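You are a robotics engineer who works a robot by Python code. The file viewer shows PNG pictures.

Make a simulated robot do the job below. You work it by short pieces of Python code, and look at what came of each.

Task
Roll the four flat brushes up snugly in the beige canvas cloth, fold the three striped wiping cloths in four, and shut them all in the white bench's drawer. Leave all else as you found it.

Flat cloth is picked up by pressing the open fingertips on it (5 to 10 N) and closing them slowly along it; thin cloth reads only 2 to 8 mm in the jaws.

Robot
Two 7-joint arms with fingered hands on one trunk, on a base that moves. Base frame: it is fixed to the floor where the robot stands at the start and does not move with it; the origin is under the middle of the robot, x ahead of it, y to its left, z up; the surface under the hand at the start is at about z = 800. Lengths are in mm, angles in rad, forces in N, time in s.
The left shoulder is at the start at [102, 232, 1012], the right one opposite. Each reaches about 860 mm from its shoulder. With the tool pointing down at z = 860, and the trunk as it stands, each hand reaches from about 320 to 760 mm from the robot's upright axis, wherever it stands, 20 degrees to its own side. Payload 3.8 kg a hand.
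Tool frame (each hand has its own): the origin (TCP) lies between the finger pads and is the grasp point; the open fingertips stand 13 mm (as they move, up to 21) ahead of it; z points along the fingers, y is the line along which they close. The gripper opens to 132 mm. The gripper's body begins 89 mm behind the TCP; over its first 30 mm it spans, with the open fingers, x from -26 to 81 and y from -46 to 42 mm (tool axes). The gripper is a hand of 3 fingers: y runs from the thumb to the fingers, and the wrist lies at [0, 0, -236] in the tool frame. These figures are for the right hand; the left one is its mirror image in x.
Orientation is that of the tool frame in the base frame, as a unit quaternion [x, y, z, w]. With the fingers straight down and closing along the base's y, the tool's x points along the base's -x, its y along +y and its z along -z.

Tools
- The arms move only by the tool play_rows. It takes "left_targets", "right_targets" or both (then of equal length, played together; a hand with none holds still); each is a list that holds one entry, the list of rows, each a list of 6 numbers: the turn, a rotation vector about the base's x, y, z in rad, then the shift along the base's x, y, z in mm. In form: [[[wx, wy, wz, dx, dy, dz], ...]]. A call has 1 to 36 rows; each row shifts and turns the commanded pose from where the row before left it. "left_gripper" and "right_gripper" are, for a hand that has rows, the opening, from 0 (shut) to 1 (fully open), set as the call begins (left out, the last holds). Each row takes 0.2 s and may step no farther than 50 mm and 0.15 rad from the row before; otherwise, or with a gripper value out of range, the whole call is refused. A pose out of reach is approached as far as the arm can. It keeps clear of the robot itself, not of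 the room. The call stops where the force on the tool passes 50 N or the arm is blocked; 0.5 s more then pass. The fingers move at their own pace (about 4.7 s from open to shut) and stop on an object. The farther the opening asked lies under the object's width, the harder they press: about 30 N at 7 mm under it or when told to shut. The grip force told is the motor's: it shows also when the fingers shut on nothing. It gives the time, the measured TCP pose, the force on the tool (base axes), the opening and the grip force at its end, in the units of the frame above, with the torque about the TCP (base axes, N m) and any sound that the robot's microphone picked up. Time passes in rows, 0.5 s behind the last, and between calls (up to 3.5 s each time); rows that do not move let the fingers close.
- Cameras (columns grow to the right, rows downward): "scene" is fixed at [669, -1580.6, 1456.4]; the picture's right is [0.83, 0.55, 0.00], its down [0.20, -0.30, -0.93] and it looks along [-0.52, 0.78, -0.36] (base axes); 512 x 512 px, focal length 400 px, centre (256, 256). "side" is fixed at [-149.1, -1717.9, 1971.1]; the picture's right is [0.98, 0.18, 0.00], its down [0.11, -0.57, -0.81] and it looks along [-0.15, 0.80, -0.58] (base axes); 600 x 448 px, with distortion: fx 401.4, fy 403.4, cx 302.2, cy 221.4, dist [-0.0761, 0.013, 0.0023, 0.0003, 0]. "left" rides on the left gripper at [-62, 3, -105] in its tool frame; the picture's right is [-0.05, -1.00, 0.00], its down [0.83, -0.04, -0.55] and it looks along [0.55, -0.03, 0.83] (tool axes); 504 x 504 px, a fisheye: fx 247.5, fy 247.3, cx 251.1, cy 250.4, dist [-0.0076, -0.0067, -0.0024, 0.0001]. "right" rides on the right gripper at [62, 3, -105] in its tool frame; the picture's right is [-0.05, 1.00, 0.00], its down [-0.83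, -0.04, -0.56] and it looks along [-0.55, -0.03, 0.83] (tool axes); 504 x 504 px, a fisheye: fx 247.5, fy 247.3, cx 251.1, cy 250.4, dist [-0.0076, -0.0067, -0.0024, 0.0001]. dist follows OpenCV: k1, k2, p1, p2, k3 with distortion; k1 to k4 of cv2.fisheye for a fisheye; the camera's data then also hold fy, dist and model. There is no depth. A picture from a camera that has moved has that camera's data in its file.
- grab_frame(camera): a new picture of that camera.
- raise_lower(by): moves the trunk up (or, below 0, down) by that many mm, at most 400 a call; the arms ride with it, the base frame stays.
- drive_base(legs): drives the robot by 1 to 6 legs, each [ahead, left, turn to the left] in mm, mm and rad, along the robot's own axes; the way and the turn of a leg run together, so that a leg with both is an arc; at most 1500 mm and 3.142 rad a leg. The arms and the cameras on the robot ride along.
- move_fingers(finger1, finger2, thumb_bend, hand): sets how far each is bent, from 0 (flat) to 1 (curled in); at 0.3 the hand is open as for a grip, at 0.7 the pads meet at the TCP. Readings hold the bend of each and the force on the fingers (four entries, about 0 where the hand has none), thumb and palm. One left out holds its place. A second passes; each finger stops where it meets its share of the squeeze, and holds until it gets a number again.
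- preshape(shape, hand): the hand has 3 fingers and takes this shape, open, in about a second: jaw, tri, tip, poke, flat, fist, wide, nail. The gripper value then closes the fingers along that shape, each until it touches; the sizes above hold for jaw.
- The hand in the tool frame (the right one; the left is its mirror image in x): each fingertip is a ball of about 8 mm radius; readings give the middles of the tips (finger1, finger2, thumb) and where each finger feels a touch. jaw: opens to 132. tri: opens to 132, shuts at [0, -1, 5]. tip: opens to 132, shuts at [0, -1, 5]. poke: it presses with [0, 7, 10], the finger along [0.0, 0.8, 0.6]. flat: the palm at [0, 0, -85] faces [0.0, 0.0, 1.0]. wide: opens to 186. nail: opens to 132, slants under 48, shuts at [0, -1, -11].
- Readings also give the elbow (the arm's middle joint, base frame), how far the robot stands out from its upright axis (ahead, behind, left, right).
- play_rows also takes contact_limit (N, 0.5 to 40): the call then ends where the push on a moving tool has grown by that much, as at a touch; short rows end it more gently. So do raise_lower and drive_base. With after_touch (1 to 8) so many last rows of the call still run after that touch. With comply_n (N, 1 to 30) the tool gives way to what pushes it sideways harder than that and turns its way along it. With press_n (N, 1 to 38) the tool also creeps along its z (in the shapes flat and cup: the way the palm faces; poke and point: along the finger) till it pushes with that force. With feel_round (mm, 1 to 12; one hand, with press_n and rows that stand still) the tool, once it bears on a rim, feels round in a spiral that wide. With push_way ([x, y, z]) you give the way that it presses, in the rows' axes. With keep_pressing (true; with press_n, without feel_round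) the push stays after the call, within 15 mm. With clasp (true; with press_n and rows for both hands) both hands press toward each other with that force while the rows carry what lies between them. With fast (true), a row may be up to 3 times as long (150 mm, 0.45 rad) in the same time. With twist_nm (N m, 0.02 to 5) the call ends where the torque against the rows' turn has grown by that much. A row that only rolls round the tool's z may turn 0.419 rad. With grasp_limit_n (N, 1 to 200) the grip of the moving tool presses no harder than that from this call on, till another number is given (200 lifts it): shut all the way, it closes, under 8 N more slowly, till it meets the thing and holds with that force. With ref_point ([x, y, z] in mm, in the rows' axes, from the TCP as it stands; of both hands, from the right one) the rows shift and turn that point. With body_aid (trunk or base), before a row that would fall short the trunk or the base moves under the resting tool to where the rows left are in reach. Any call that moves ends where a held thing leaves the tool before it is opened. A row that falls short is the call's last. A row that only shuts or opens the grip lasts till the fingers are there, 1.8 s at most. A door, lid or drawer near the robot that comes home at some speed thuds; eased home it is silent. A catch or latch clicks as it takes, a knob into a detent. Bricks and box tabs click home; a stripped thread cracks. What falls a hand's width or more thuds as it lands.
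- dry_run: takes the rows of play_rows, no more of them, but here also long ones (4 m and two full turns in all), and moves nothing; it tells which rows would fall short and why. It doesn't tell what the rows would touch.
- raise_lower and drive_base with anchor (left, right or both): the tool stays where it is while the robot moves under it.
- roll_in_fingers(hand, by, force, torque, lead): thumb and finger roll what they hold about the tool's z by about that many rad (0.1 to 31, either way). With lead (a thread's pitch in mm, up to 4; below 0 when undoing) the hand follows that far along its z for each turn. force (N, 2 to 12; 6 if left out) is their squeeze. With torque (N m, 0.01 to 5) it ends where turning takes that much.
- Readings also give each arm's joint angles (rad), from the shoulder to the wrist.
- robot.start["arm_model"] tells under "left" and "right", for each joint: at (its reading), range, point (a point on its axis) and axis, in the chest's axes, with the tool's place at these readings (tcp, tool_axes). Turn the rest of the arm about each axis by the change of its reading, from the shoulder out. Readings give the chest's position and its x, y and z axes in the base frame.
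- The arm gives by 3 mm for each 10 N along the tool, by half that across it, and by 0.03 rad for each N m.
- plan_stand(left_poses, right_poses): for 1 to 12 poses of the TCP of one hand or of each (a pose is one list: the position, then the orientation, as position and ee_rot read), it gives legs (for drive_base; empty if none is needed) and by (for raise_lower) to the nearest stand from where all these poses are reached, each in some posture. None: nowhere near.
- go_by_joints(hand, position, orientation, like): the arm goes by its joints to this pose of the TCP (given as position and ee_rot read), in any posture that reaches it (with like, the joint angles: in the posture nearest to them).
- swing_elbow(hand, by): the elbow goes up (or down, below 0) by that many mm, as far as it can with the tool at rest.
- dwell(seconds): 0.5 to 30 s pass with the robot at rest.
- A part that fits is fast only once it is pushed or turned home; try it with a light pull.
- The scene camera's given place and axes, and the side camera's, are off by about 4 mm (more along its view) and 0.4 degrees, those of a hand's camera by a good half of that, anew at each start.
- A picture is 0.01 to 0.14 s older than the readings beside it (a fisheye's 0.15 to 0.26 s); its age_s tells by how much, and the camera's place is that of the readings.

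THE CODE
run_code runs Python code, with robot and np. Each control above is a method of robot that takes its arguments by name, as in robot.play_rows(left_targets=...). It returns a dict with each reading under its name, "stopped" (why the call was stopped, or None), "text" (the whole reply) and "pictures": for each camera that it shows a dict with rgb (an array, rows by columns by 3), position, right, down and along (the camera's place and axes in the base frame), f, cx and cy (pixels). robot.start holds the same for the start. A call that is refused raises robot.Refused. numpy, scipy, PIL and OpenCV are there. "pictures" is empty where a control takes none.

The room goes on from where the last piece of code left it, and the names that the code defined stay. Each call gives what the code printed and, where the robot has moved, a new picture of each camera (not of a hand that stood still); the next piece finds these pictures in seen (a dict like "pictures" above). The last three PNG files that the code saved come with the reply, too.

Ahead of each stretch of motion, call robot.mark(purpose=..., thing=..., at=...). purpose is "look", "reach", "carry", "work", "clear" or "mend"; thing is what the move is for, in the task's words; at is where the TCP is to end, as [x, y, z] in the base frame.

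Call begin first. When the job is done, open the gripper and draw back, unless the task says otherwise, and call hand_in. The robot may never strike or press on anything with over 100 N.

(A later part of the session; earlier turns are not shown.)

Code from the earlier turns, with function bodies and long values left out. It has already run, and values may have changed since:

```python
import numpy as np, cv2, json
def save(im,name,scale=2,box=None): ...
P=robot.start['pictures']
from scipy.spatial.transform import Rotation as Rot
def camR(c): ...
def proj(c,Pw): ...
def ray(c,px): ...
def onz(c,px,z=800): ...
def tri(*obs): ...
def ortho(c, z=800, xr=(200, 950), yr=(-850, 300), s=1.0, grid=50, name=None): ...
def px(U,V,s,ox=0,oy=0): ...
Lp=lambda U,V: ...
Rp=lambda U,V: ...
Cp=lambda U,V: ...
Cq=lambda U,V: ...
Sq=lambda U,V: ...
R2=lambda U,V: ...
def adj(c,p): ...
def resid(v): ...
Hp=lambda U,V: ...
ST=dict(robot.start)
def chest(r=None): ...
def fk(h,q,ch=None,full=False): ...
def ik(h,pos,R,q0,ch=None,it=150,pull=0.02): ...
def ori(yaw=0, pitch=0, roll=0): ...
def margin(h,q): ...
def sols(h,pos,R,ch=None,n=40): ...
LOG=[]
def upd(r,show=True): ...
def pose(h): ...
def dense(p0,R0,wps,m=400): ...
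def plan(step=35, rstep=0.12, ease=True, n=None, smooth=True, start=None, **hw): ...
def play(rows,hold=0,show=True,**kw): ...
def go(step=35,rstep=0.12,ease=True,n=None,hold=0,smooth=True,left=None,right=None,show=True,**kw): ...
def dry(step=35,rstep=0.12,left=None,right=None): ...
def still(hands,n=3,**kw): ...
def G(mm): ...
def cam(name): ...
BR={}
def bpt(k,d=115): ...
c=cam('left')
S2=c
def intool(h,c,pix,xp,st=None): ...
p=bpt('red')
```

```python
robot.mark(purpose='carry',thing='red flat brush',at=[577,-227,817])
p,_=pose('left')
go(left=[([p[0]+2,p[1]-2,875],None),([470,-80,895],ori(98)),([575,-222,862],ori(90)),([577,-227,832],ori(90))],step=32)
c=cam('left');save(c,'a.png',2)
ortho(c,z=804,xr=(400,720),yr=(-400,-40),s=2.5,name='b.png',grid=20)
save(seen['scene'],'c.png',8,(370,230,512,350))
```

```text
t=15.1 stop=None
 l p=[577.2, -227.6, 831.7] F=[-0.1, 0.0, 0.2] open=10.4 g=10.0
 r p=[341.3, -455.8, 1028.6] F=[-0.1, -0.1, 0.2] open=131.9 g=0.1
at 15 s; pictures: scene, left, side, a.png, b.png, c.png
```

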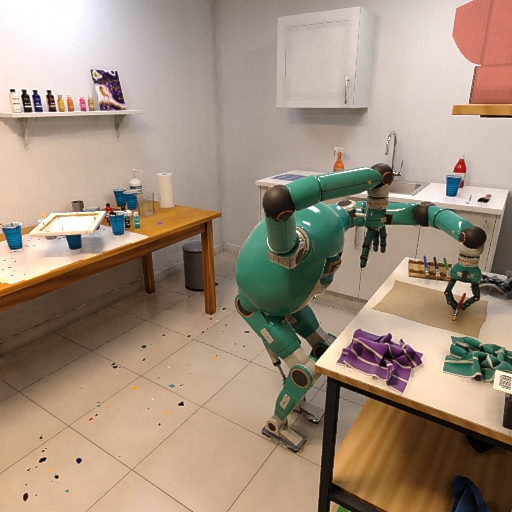

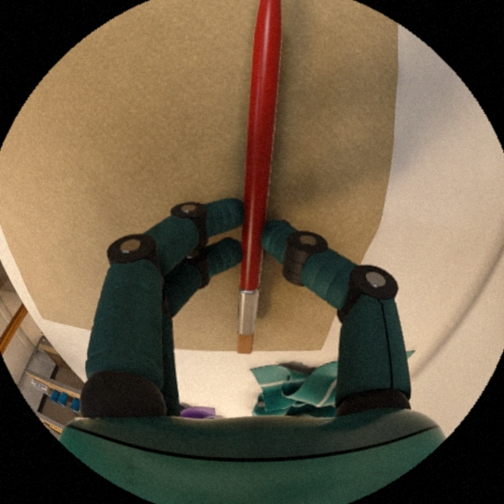

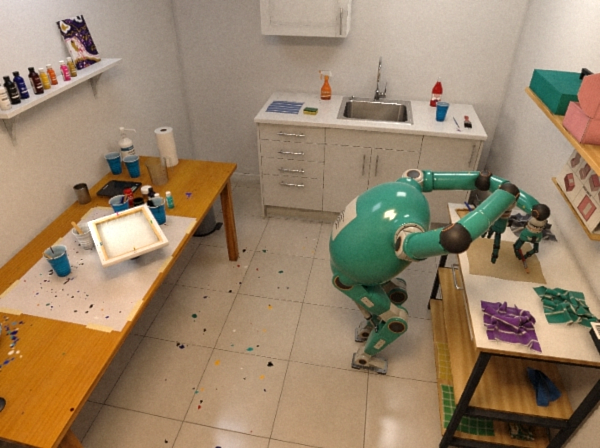

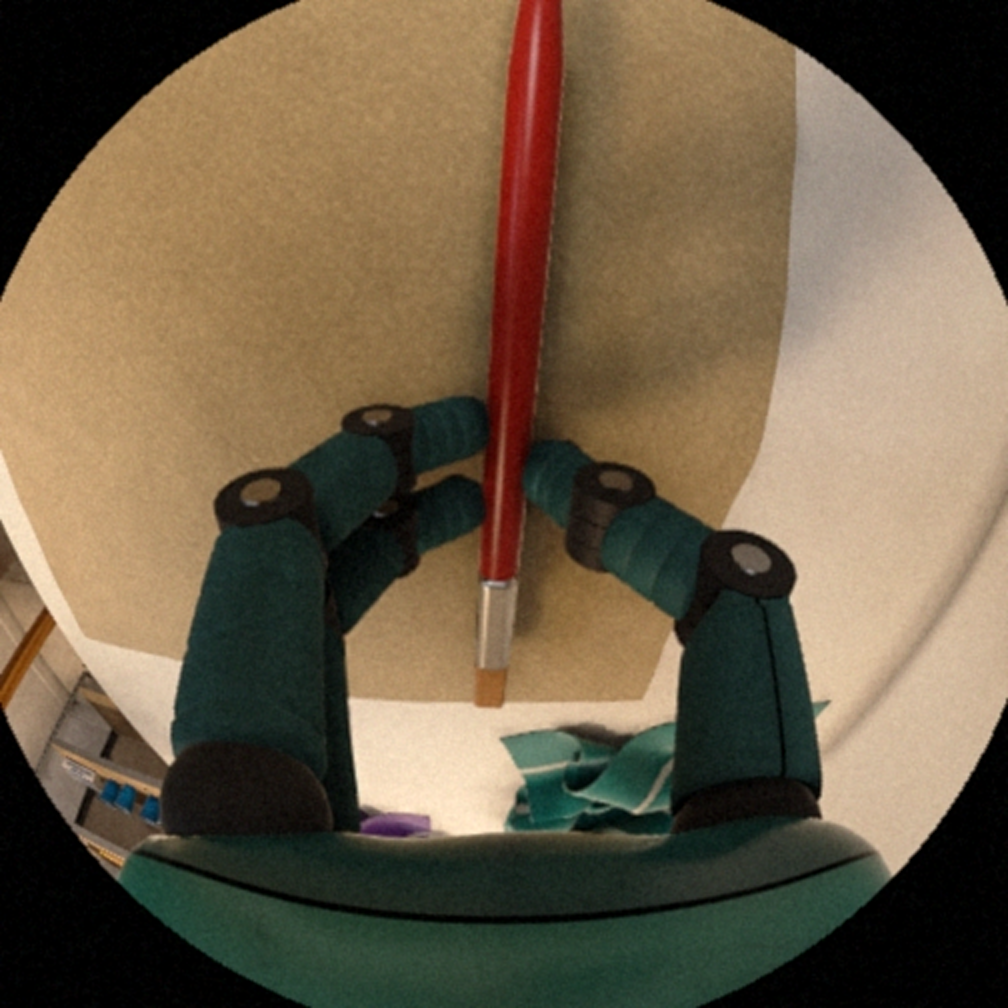

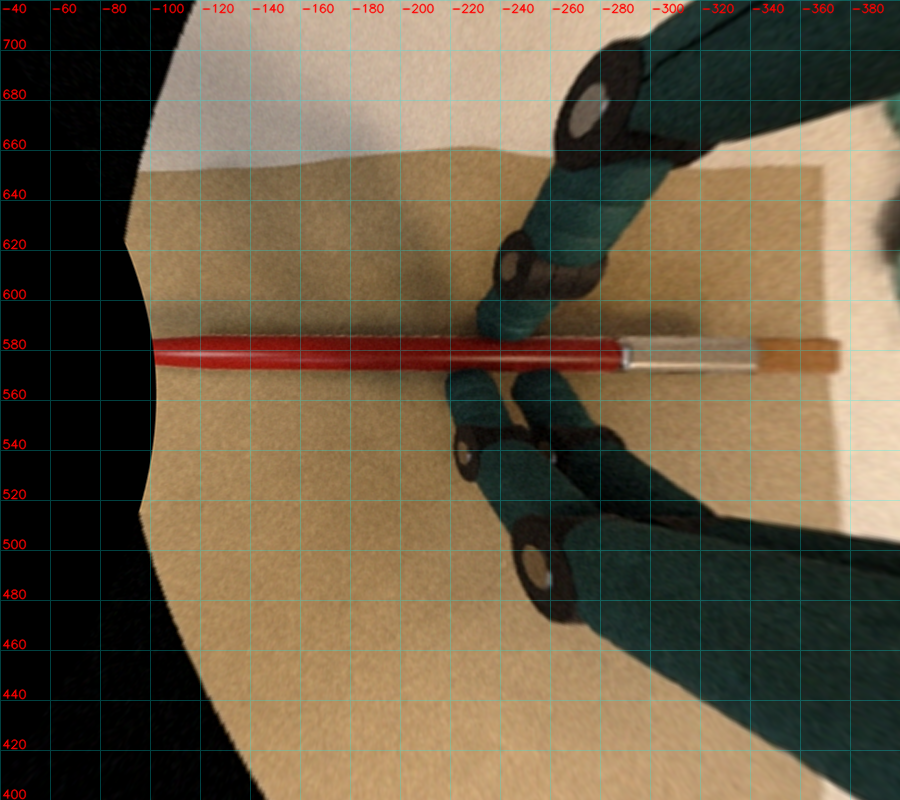

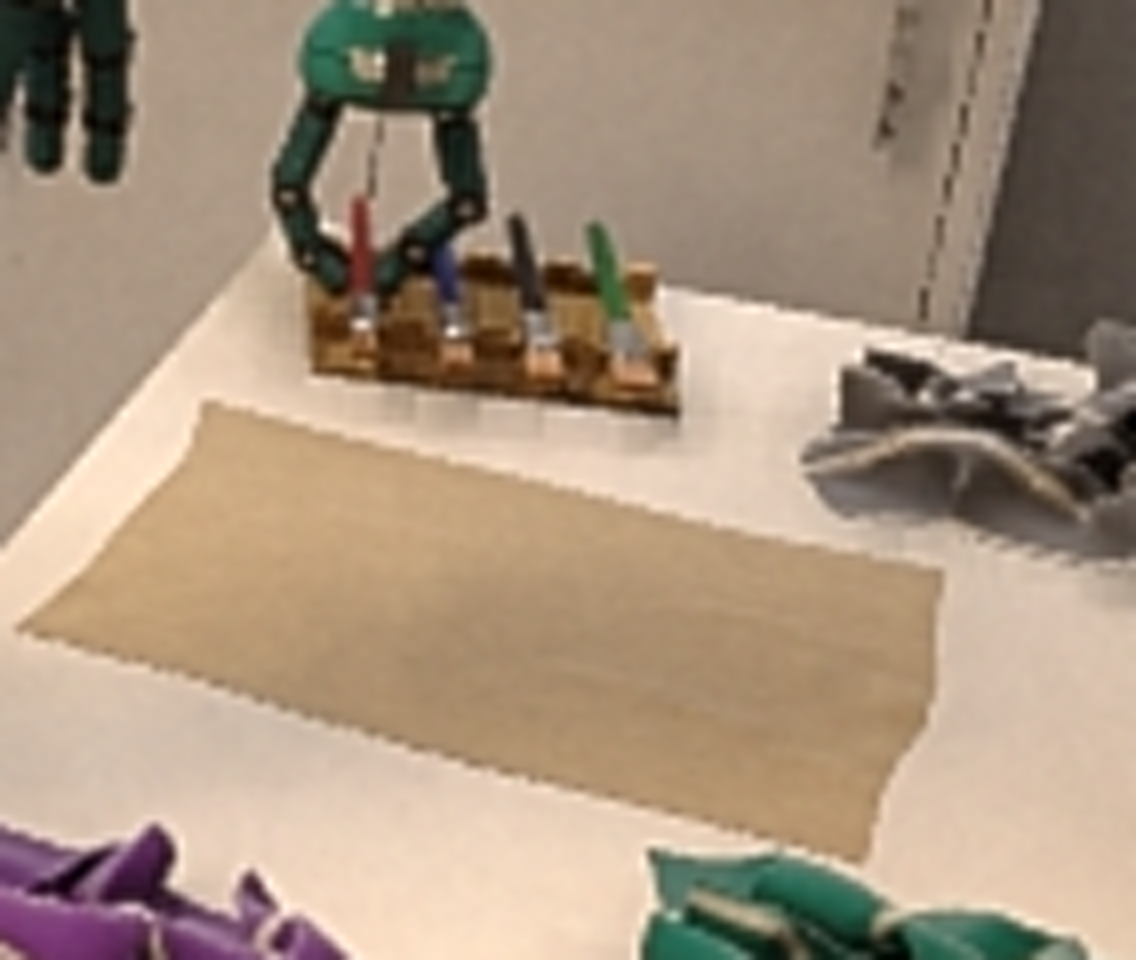

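```python
r=play({'left':np.array([[0,0,0,0,0,-5]]*2+[[0,0,0,0,0,-2]]*7)},contact_limit=2.5)
print(ST['left_fingertips'],ST['left_finger forces'],ST['left_wrist_torque'])
```

```text
t=16.7 stop=stopped in row 5 (left hand): the force on the tool changed by as much as was asked; the commanded pose now lies on the row's line, as far along as the tool got
 l p=[576.8, -226.6, 820.1] F=[0.0, 0.1, 0.3] open=10.5 g=9.8
 r p=[341.3, -455.8, 1028.6] F=[-0.1, 0.0, 0.2] open=131.9 g=0.1
[[-12.3, 12.2, 4.1], [12.3, 11.5, 3.9], [-0.3, -11.6, 2.5]] [4.0, 4.0, 0.0, 0.1, 8.1, 0.0] [-0.02, -0.02, -0.01]
at 17 s; pictures: scene, left, side
```

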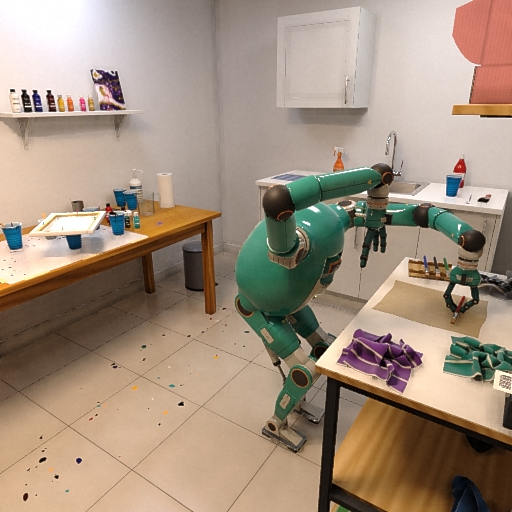

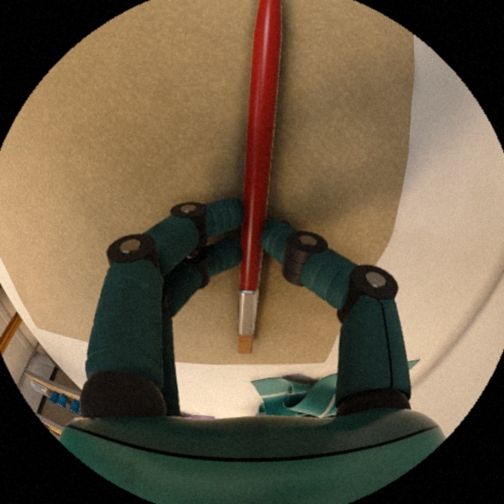

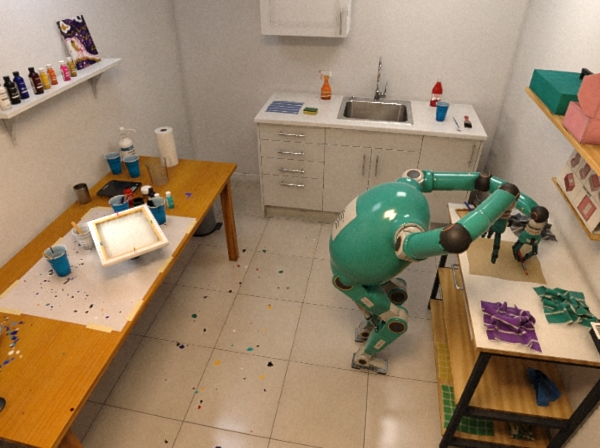

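```python
robot.mark(purpose='clear',thing='red flat brush',at=[577,-227,826])
play({'left':np.array([[0,0,0,0,0,1],[0,0,0,0,0,0],[0,0,0,0,0,1],[0,0,0,0,0,4]])},left_gripper=G(24))
c=cam('left');save(c,'a.png',2)
p=bpt('blue')
robot.mark(purpose='reach',thing='blue flat brush',at=[p[0],p[1],835])
go(left=[([572,-215,868],None),([485,-70,895],ori(98)),([p[0]+2,p[1]-4,880],ori(105.2)),([p[0],p[1],835],None)],step=32)
save(cam('left'),'b.png',2)
```

```text
t=17.8 stop=None
 l p=[576.9, -227.0, 825.8] F=[0.2, 0.0, -0.2] open=23.5 g=0.0
 r p=[341.3, -455.8, 1028.6] F=[0.0, -0.1, 0.2] open=131.9 g=0.0
t=21.2 stop=None
 l p=[407.3, 72.7, 835.6] F=[0.0, 0.3, 0.0] open=23.5 g=0.1
 r p=[341.3, -455.8, 1028.6] F=[0.0, 0.0, 0.2] open=131.9 g=0.0
at 21 s; pictures: scene, left, side, a.png, b.png
```

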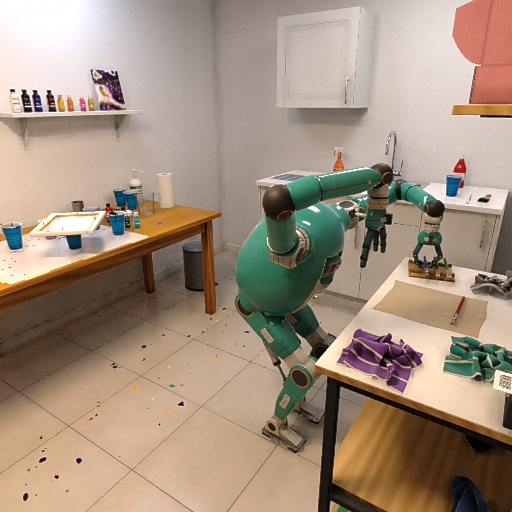

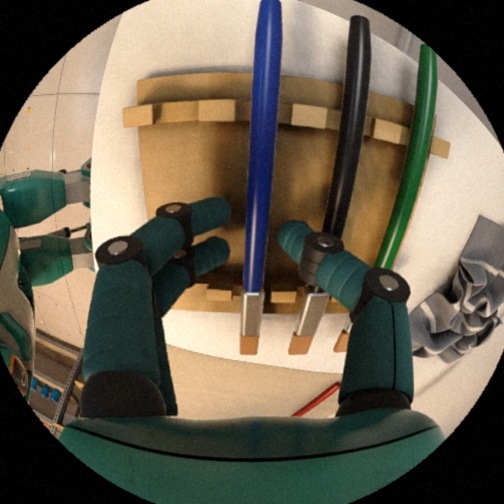

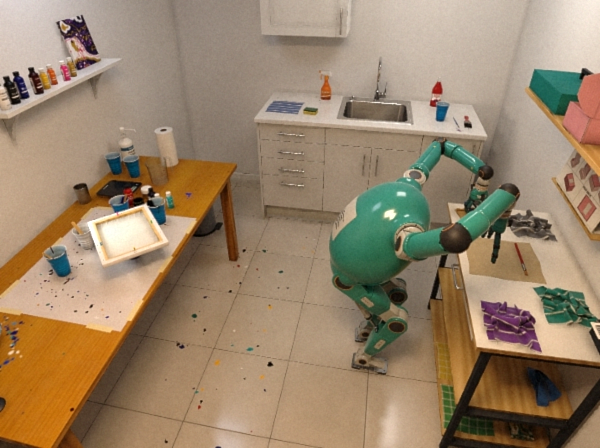

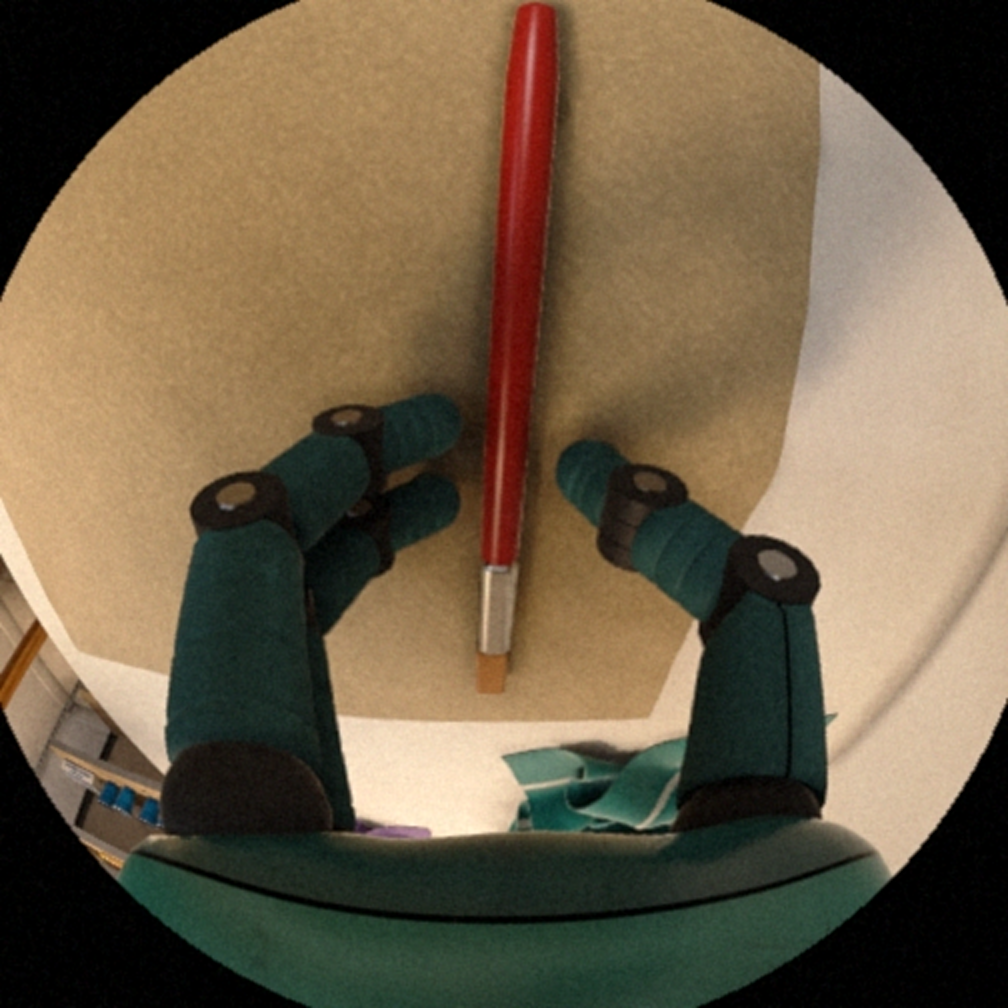

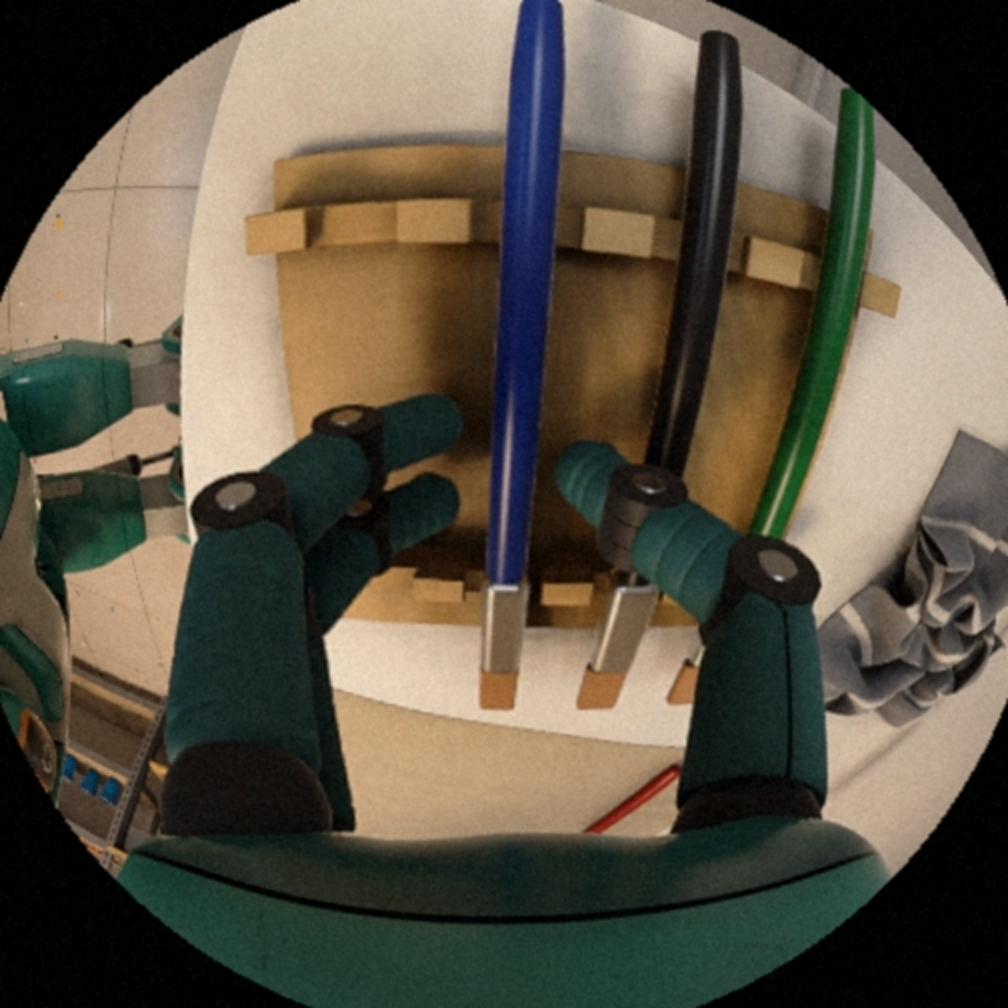

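```python
def grab_brush(k,x,z):
    r=still('left',3,left_gripper=0,grasp_limit_n=10)
    assert 7<ST['left_opening']<14
    robot.mark(purpose='carry',thing=k+' flat brush',at=[x,-227,z])
    p,_=pose('left')
    go(left=[([p[0]+2,p[1]-2,875],None),([(p[0]+x)/2,(p[1]-227)/2,895],ori(98)),([x-1,-223,864],ori(90)),([x,-226.5,z],ori(90))],step=32)
grab_brush('blue',563.5,832)
c=cam('left');save(c,'a.png',2)
ortho(c,z=812,xr=(480,680),yr=(-400,-60),s=3,name='b.png',grid=20)
```

```text
t=22.8 stop=None
 l p=[407.5, 73.2, 835.5] F=[-0.1, 0.2, 0.0] open=7.0 g=9.8
 r p=[341.4, -455.8, 1028.6] F=[0.1, 0.0, 0.1] open=131.9 g=0.0
Traceback (most recent call last):
  File "code16", line 8, in <module>
    grab_brush('blue',563.5,832)
    ~~~~~~~~~~^^^^^^^^^^^^^^^^^^
  File "code16", line 4, in grab_brush
    assert 7<ST['left_opening']<14
           ^^^^^^^^^^^^^^^^^^^^^^^
AssertionError
at 23 s; pictures: scene, left, side
```

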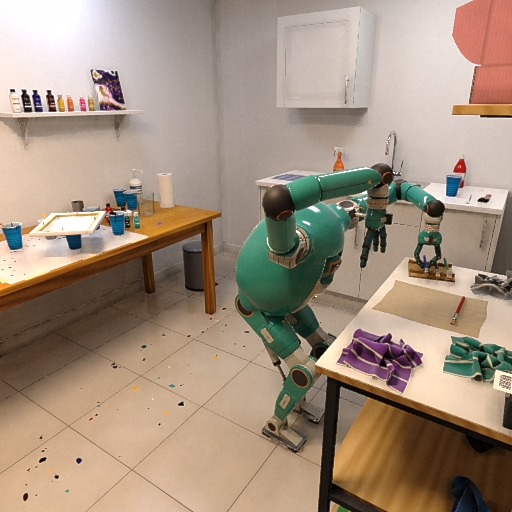

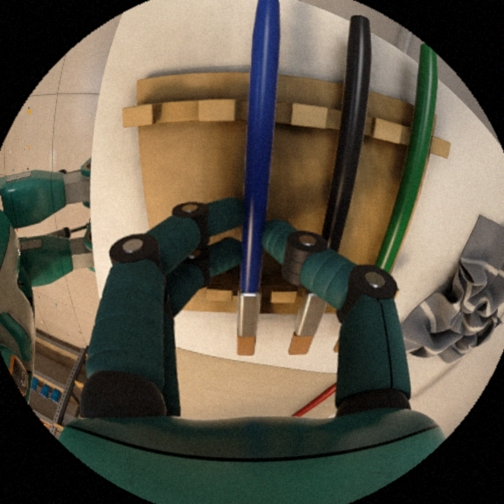

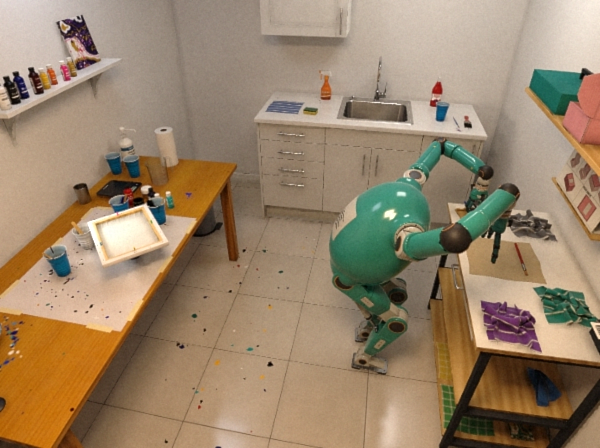

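```python
print(LOG[-1]['left_fingertips'],LOG[-1]['left_finger forces'])
def carry_brush(k,x,z):
    robot.mark(purpose='carry',thing=k+' flat brush',at=[x,-227,z])
    p,_=pose('left')
    go(left=[([p[0]+2,p[1]-2,875],None),([(p[0]+x)/2,(p[1]-227)/2,895],ori(98)),([x-1,-223,864],ori(90)),([x,-226.5,z],ori(90))],step=32)
carry_brush('blue',563.5,833)
c=cam('left');save(c,'a.png',2)
ortho(c,z=812,xr=(480,680),yr=(-400,-60),s=3,name='b.png',grid=20)
```

```text
[[-12.3, 12.5, 5.0], [12.3, 11.9, 4.8], [0.1, -12.2, 3.8]] [4.8, 4.6, 0.0, 0.0, 9.7, 0.1]
t=26.2 stop=None
 l p=[563.9, -226.6, 832.8] F=[-0.2, 0.0, 0.5] open=6.6 g=9.4
 r p=[341.4, -455.8, 1028.6] F=[0.0, -0.1, 0.0] open=131.9 g=0.1
at 26 s; pictures: scene, left, side, a.png, b.png
```

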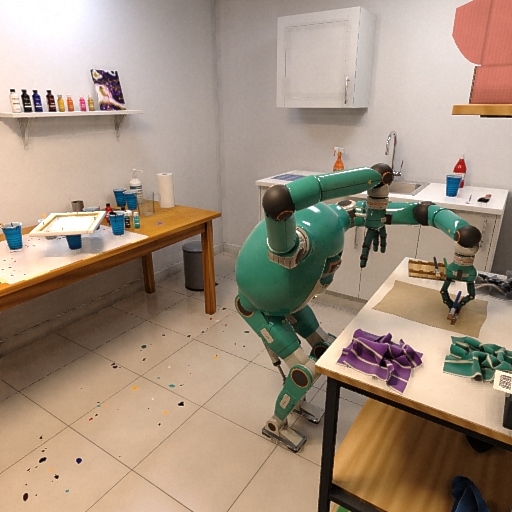

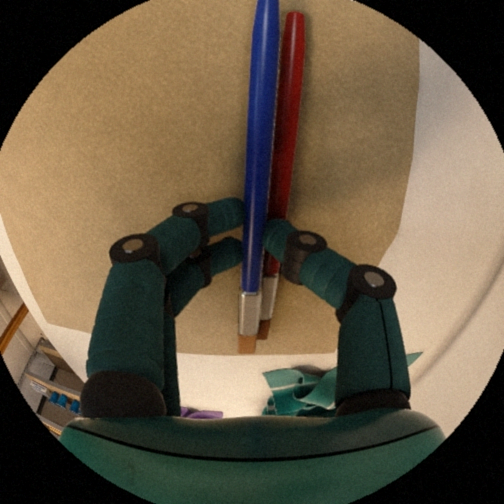

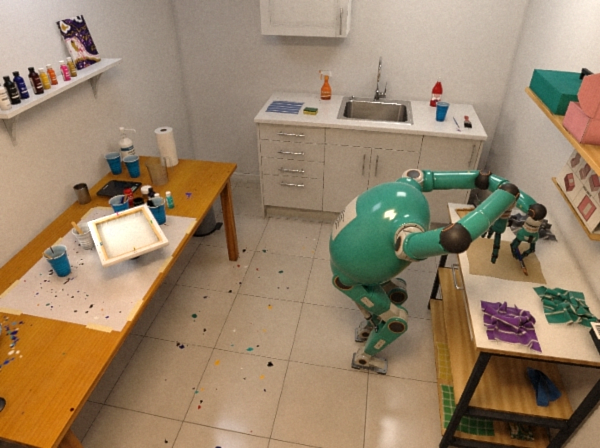

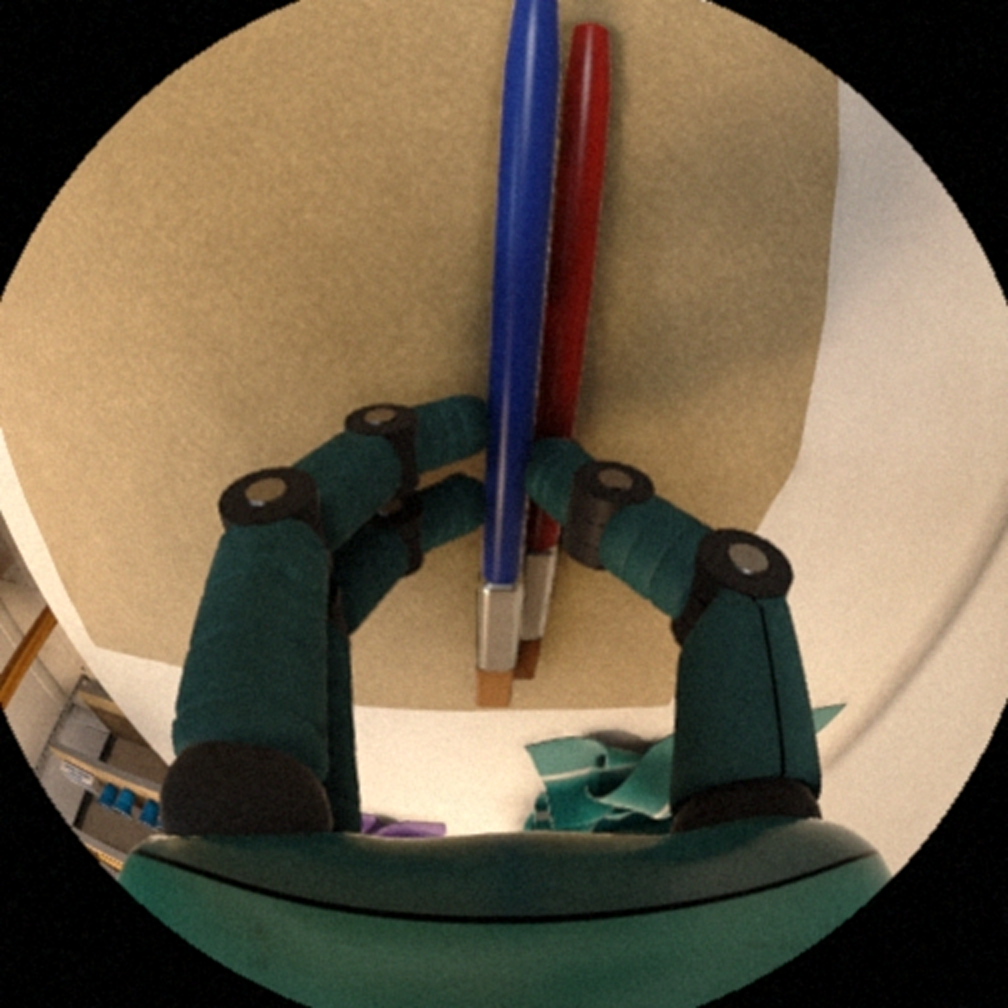

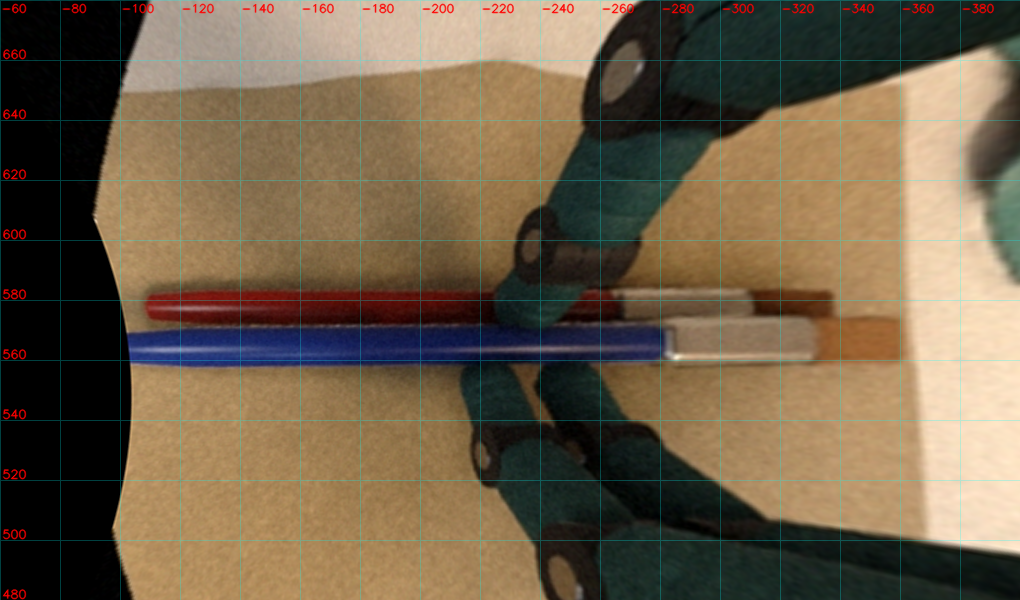

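```python
def let_brush(k):
    p,_=pose('left')
    robot.mark(purpose='clear',thing=k+' flat brush',at=[p[0],p[1],p[2]+6])
    play({'left':np.array([[0,0,0,0,0,0]]*3+[[0,0,0,0,0,5]])},left_gripper=G(24))
    return cam('left')
def reach_brush(k):
    p=bpt(k); q,_=pose('left')
    robot.mark(purpose='reach',thing=k+' flat brush',at=[p[0],p[1],835])
    go(left=[([q[0]-3,q[1]+12,872],None),([(p[0]+q[0])/2,(p[1]+q[1])/2,895],ori(98)),([p[0]+2,p[1]-4,880],ori(105.2)),([p[0]+0.7,p[1],834.5],None)],step=32)
c=let_brush('blue'); ortho(c,z=815,xr=(480,680),yr=(-400,-60),s=3,name='a.png',grid=20)
reach_brush('black')
```

```text
t=28.2 stop=None
 l p=[563.5, -226.7, 838.0] F=[-0.1, -0.1, 0.1] open=22.6 g=0.0
 r p=[341.3, -455.8, 1028.6] F=[0.0, 0.0, 0.2] open=131.9 g=0.1
t=31.6 stop=None
 l p=[447.1, 84.7, 834.2] F=[-0.1, 0.2, -0.3] open=22.8 g=0.1
 r p=[341.3, -455.7, 1028.7] F=[0.0, 0.2, 0.0] open=131.9 g=0.0
at 32 s; pictures: scene, left, side, a.png
```

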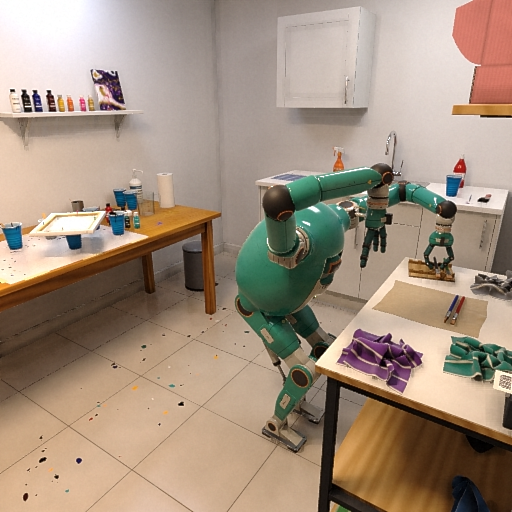

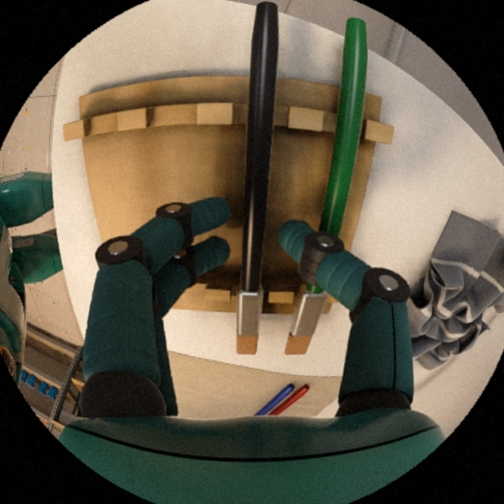

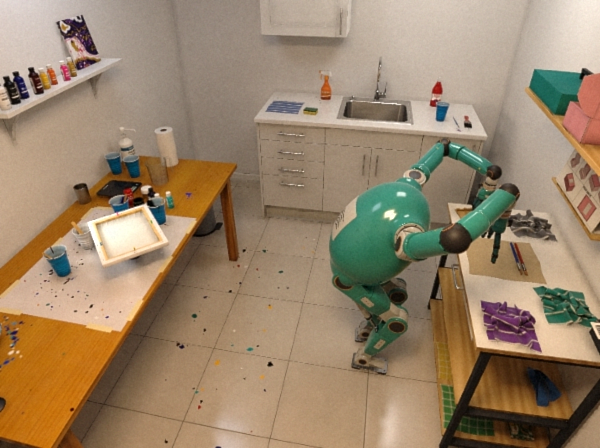

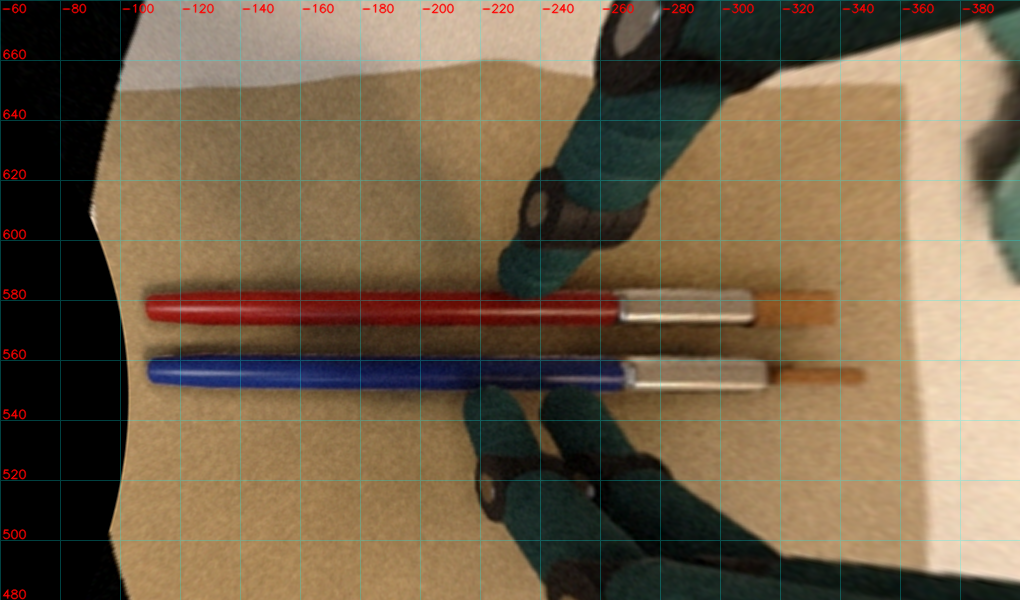

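```python
r=still('left',3,left_gripper=0,grasp_limit_n=10)
assert 4<ST['left_opening']<14
carry_brush('black',566,833)
c=cam('left')
ortho(c,z=815,xr=(480,680),yr=(-400,-60),s=3,name='a.png',grid=20)
```

```text
t=33.2 stop=None
 l p=[447.0, 84.7, 834.3] F=[-0.1, 0.2, -0.2] open=7.8 g=9.8
 r p=[341.4, -455.8, 1028.6] F=[0.1, 0.2, 0.0] open=131.9 g=0.1
t=36.7 stop=None
 l p=[566.2, -226.4, 832.9] F=[-0.2, 0.0, 0.7] open=7.8 g=9.8
 r p=[341.3, -455.8, 1028.6] F=[0.1, 0.2, 0.0] open=131.9 g=0.0
at 37 s; pictures: scene, left, side, a.png
```

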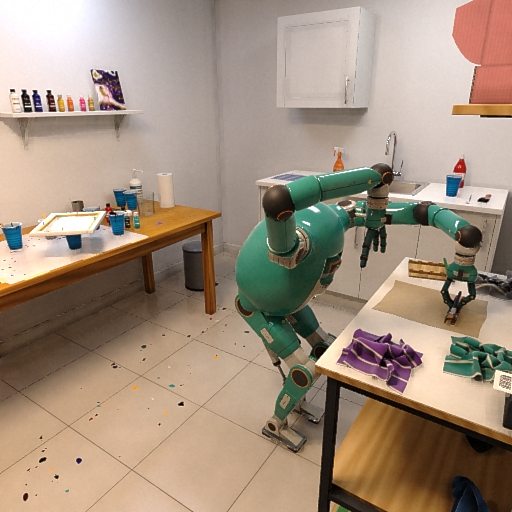

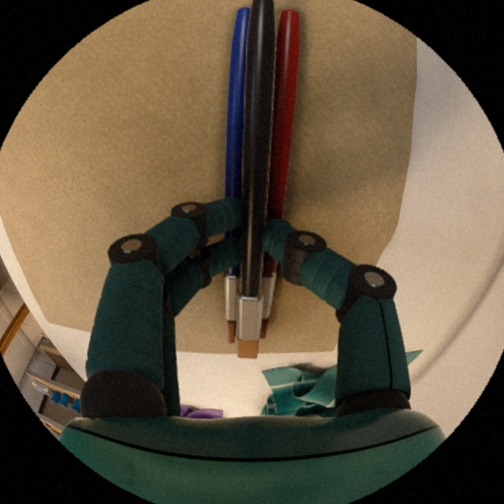

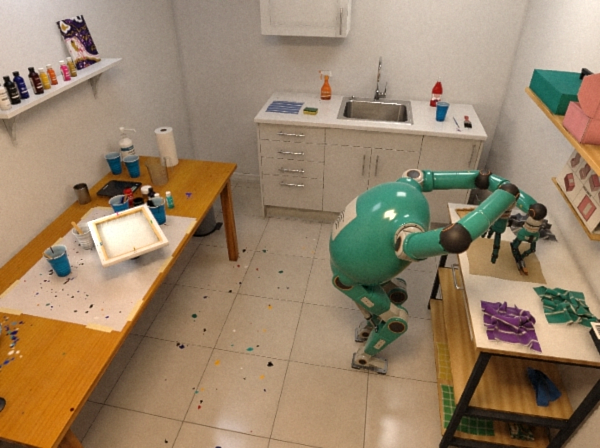

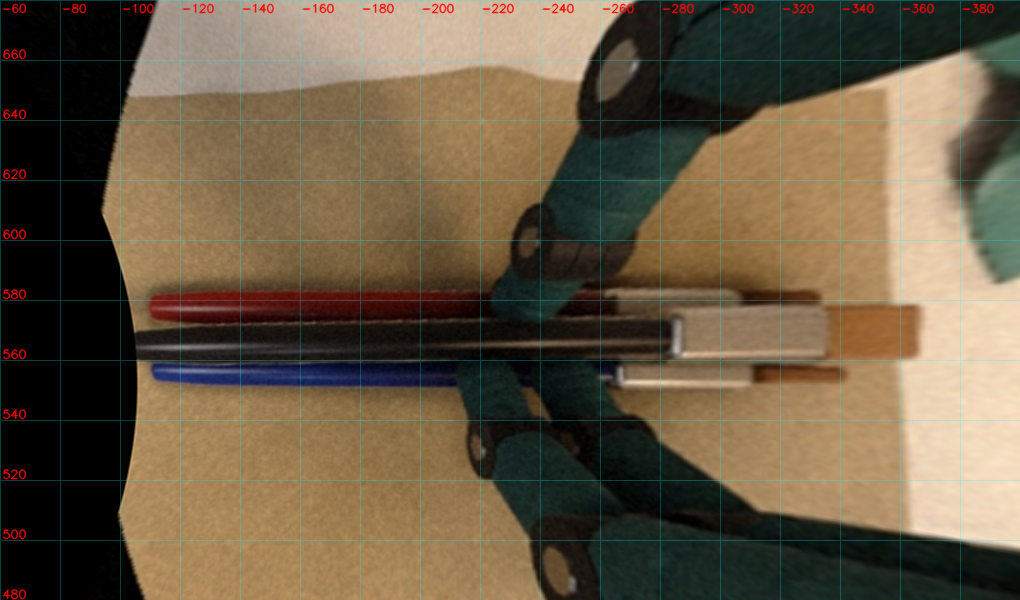

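```python
c=let_brush('black'); c=cam('left'); ortho(c,z=815,xr=(480,680),yr=(-400,-60),s=3,name='a.png',grid=20)
reach_brush('green')
```

```text
t=38.7 stop=None
 l p=[565.8, -226.3, 838.6] F=[0.0, 0.1, 0.3] open=24.5 g=0.0
 r p=[341.2, -455.8, 1028.6] F=[0.1, 0.2, 0.1] open=131.9 g=0.0
t=41.8 stop=None
 l p=[485.6, 95.2, 833.3] F=[0.0, 0.3, 0.4] open=24.5 g=0.0
 r p=[341.4, -455.7, 1028.5] F=[0.1, 0.2, 0.0] open=131.9 g=0.0
at 42 s; pictures: scene, left, side, a.png
```

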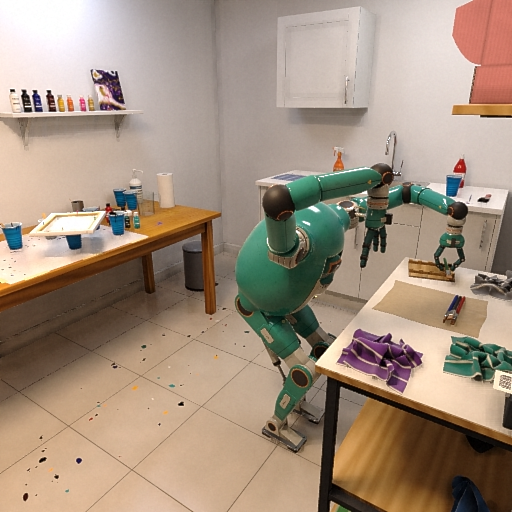

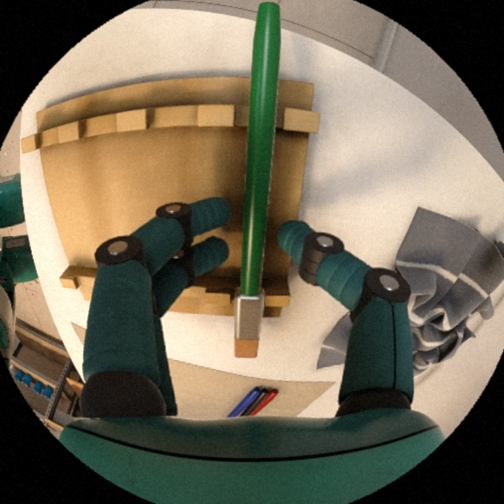

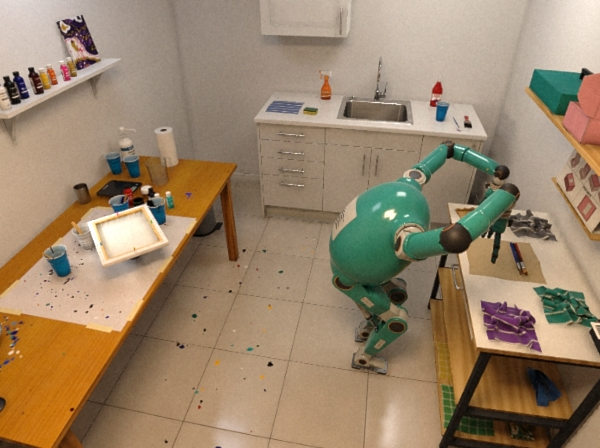

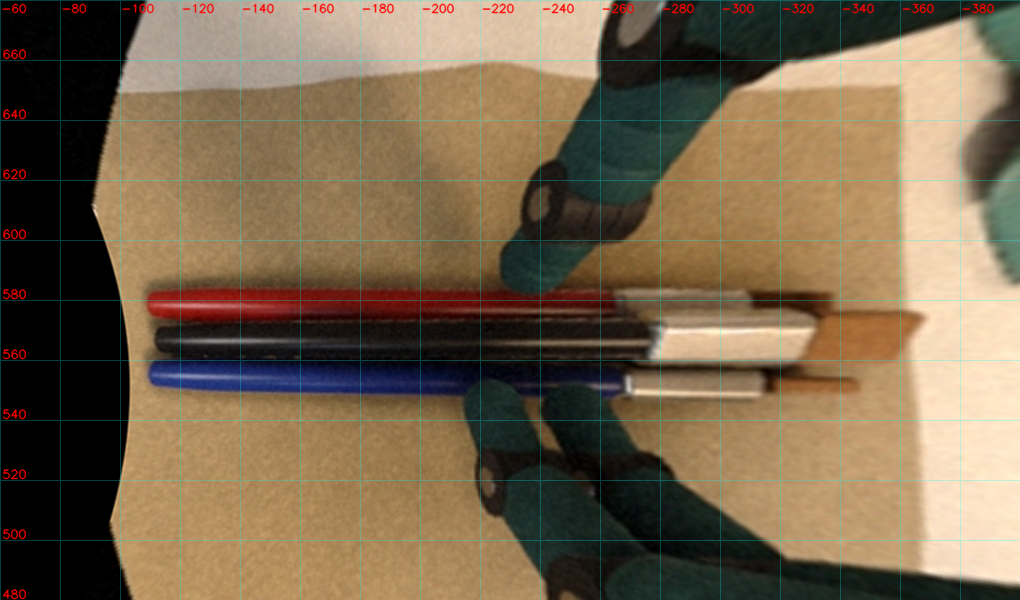

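```python
r=still('left',3,left_gripper=0,grasp_limit_n=10)
assert 4<ST['left_opening']<14
carry_brush('green',560,840)
c=cam('left')
ortho(c,z=820,xr=(480,680),yr=(-400,-60),s=3,name='a.png',grid=20)
save(cam('scene'),'b.png',14,(425,275,495,335))
```

```text
t=43.6 stop=None
 l p=[485.8, 95.0, 833.8] F=[-0.2, 0.1, 0.5] open=7.5 g=9.8
 r p=[341.4, -455.8, 1028.6] F=[0.0, 0.1, 0.1] open=131.9 g=0.1
t=46.9 stop=None
 l p=[559.6, -226.4, 840.2] F=[-0.3, 0.2, 0.0] open=7.5 g=9.7
 r p=[341.3, -455.8, 1028.6] F=[0.0, 0.2, 0.1] open=131.9 g=0.1
at 47 s; pictures: scene, left, side, a.png, b.png
```

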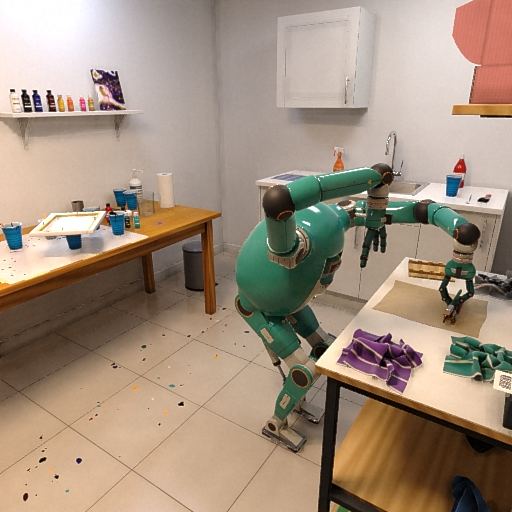

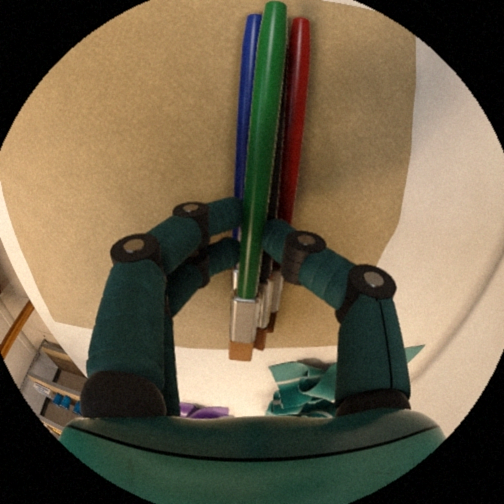

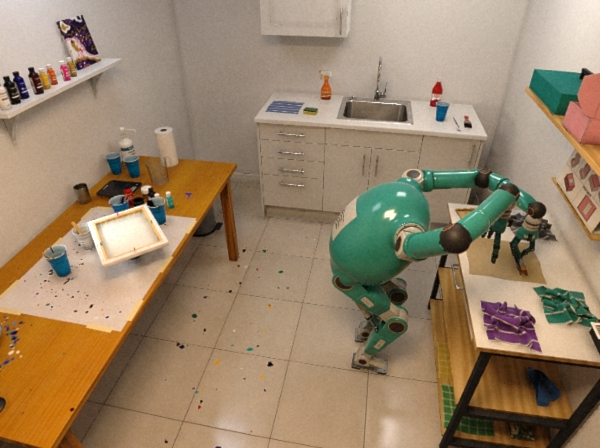

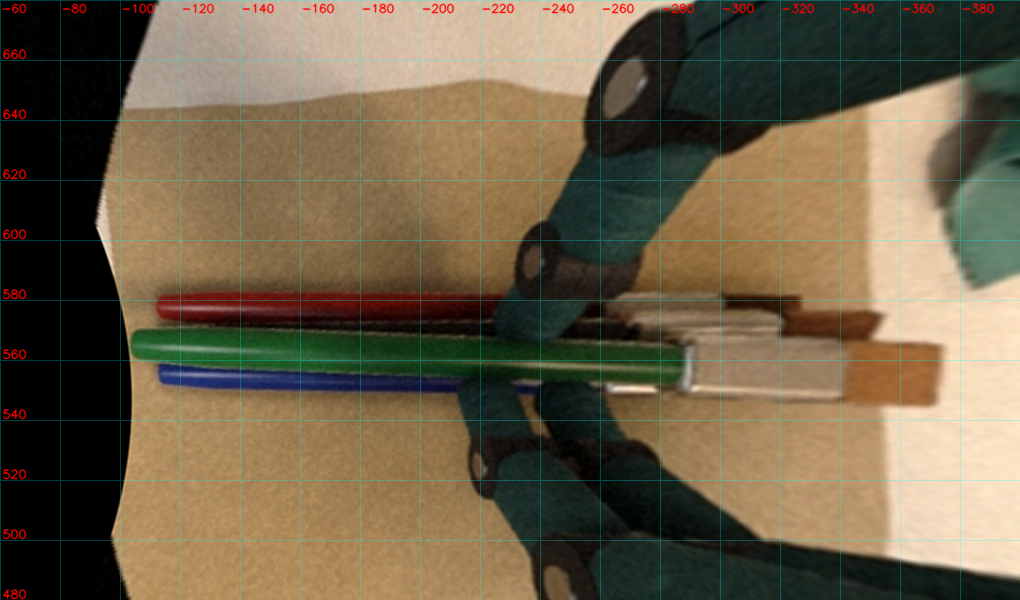

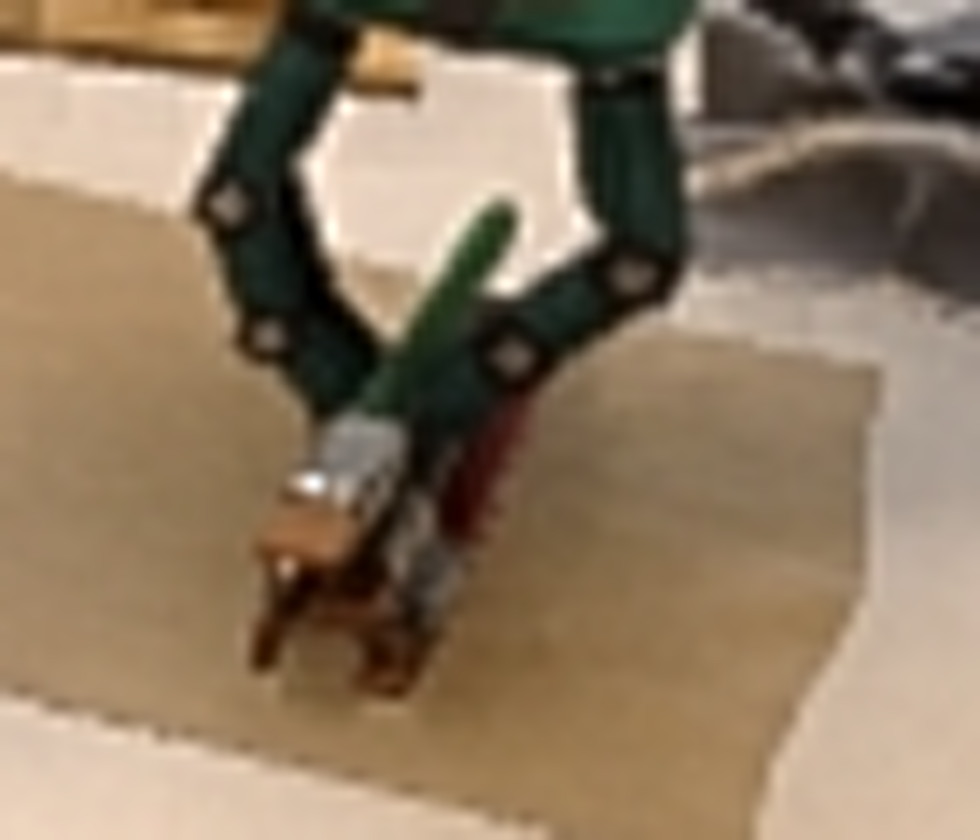

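```python
go(left=[([561.5,-225,835.5],ori(92.2))],n=2,ease=False)
c=let_brush('green'); c=cam('left'); ortho(c,z=818,xr=(480,680),yr=(-400,-60),s=3,name='a.png',grid=20)
save(cam('scene'),'b.png',14,(425,275,495,335))
```

```text
t=47.6 stop=None
 l p=[561.6, -225.2, 835.6] F=[0.0, 0.0, 0.5] open=7.5 g=9.9
 r p=[341.3, -455.8, 1028.6] F=[0.0, 0.1, 0.1] open=131.9 g=0.1
t=49.7 stop=None
 l p=[561.4, -225.1, 840.2] F=[-0.6, -0.2, 0.1] open=23.5 g=0.1
 r p=[341.3, -455.8, 1028.6] F=[0.1, 0.1, 0.2] open=131.9 g=0.0
at 50 s; pictures: scene, left, side, a.png, b.png
```

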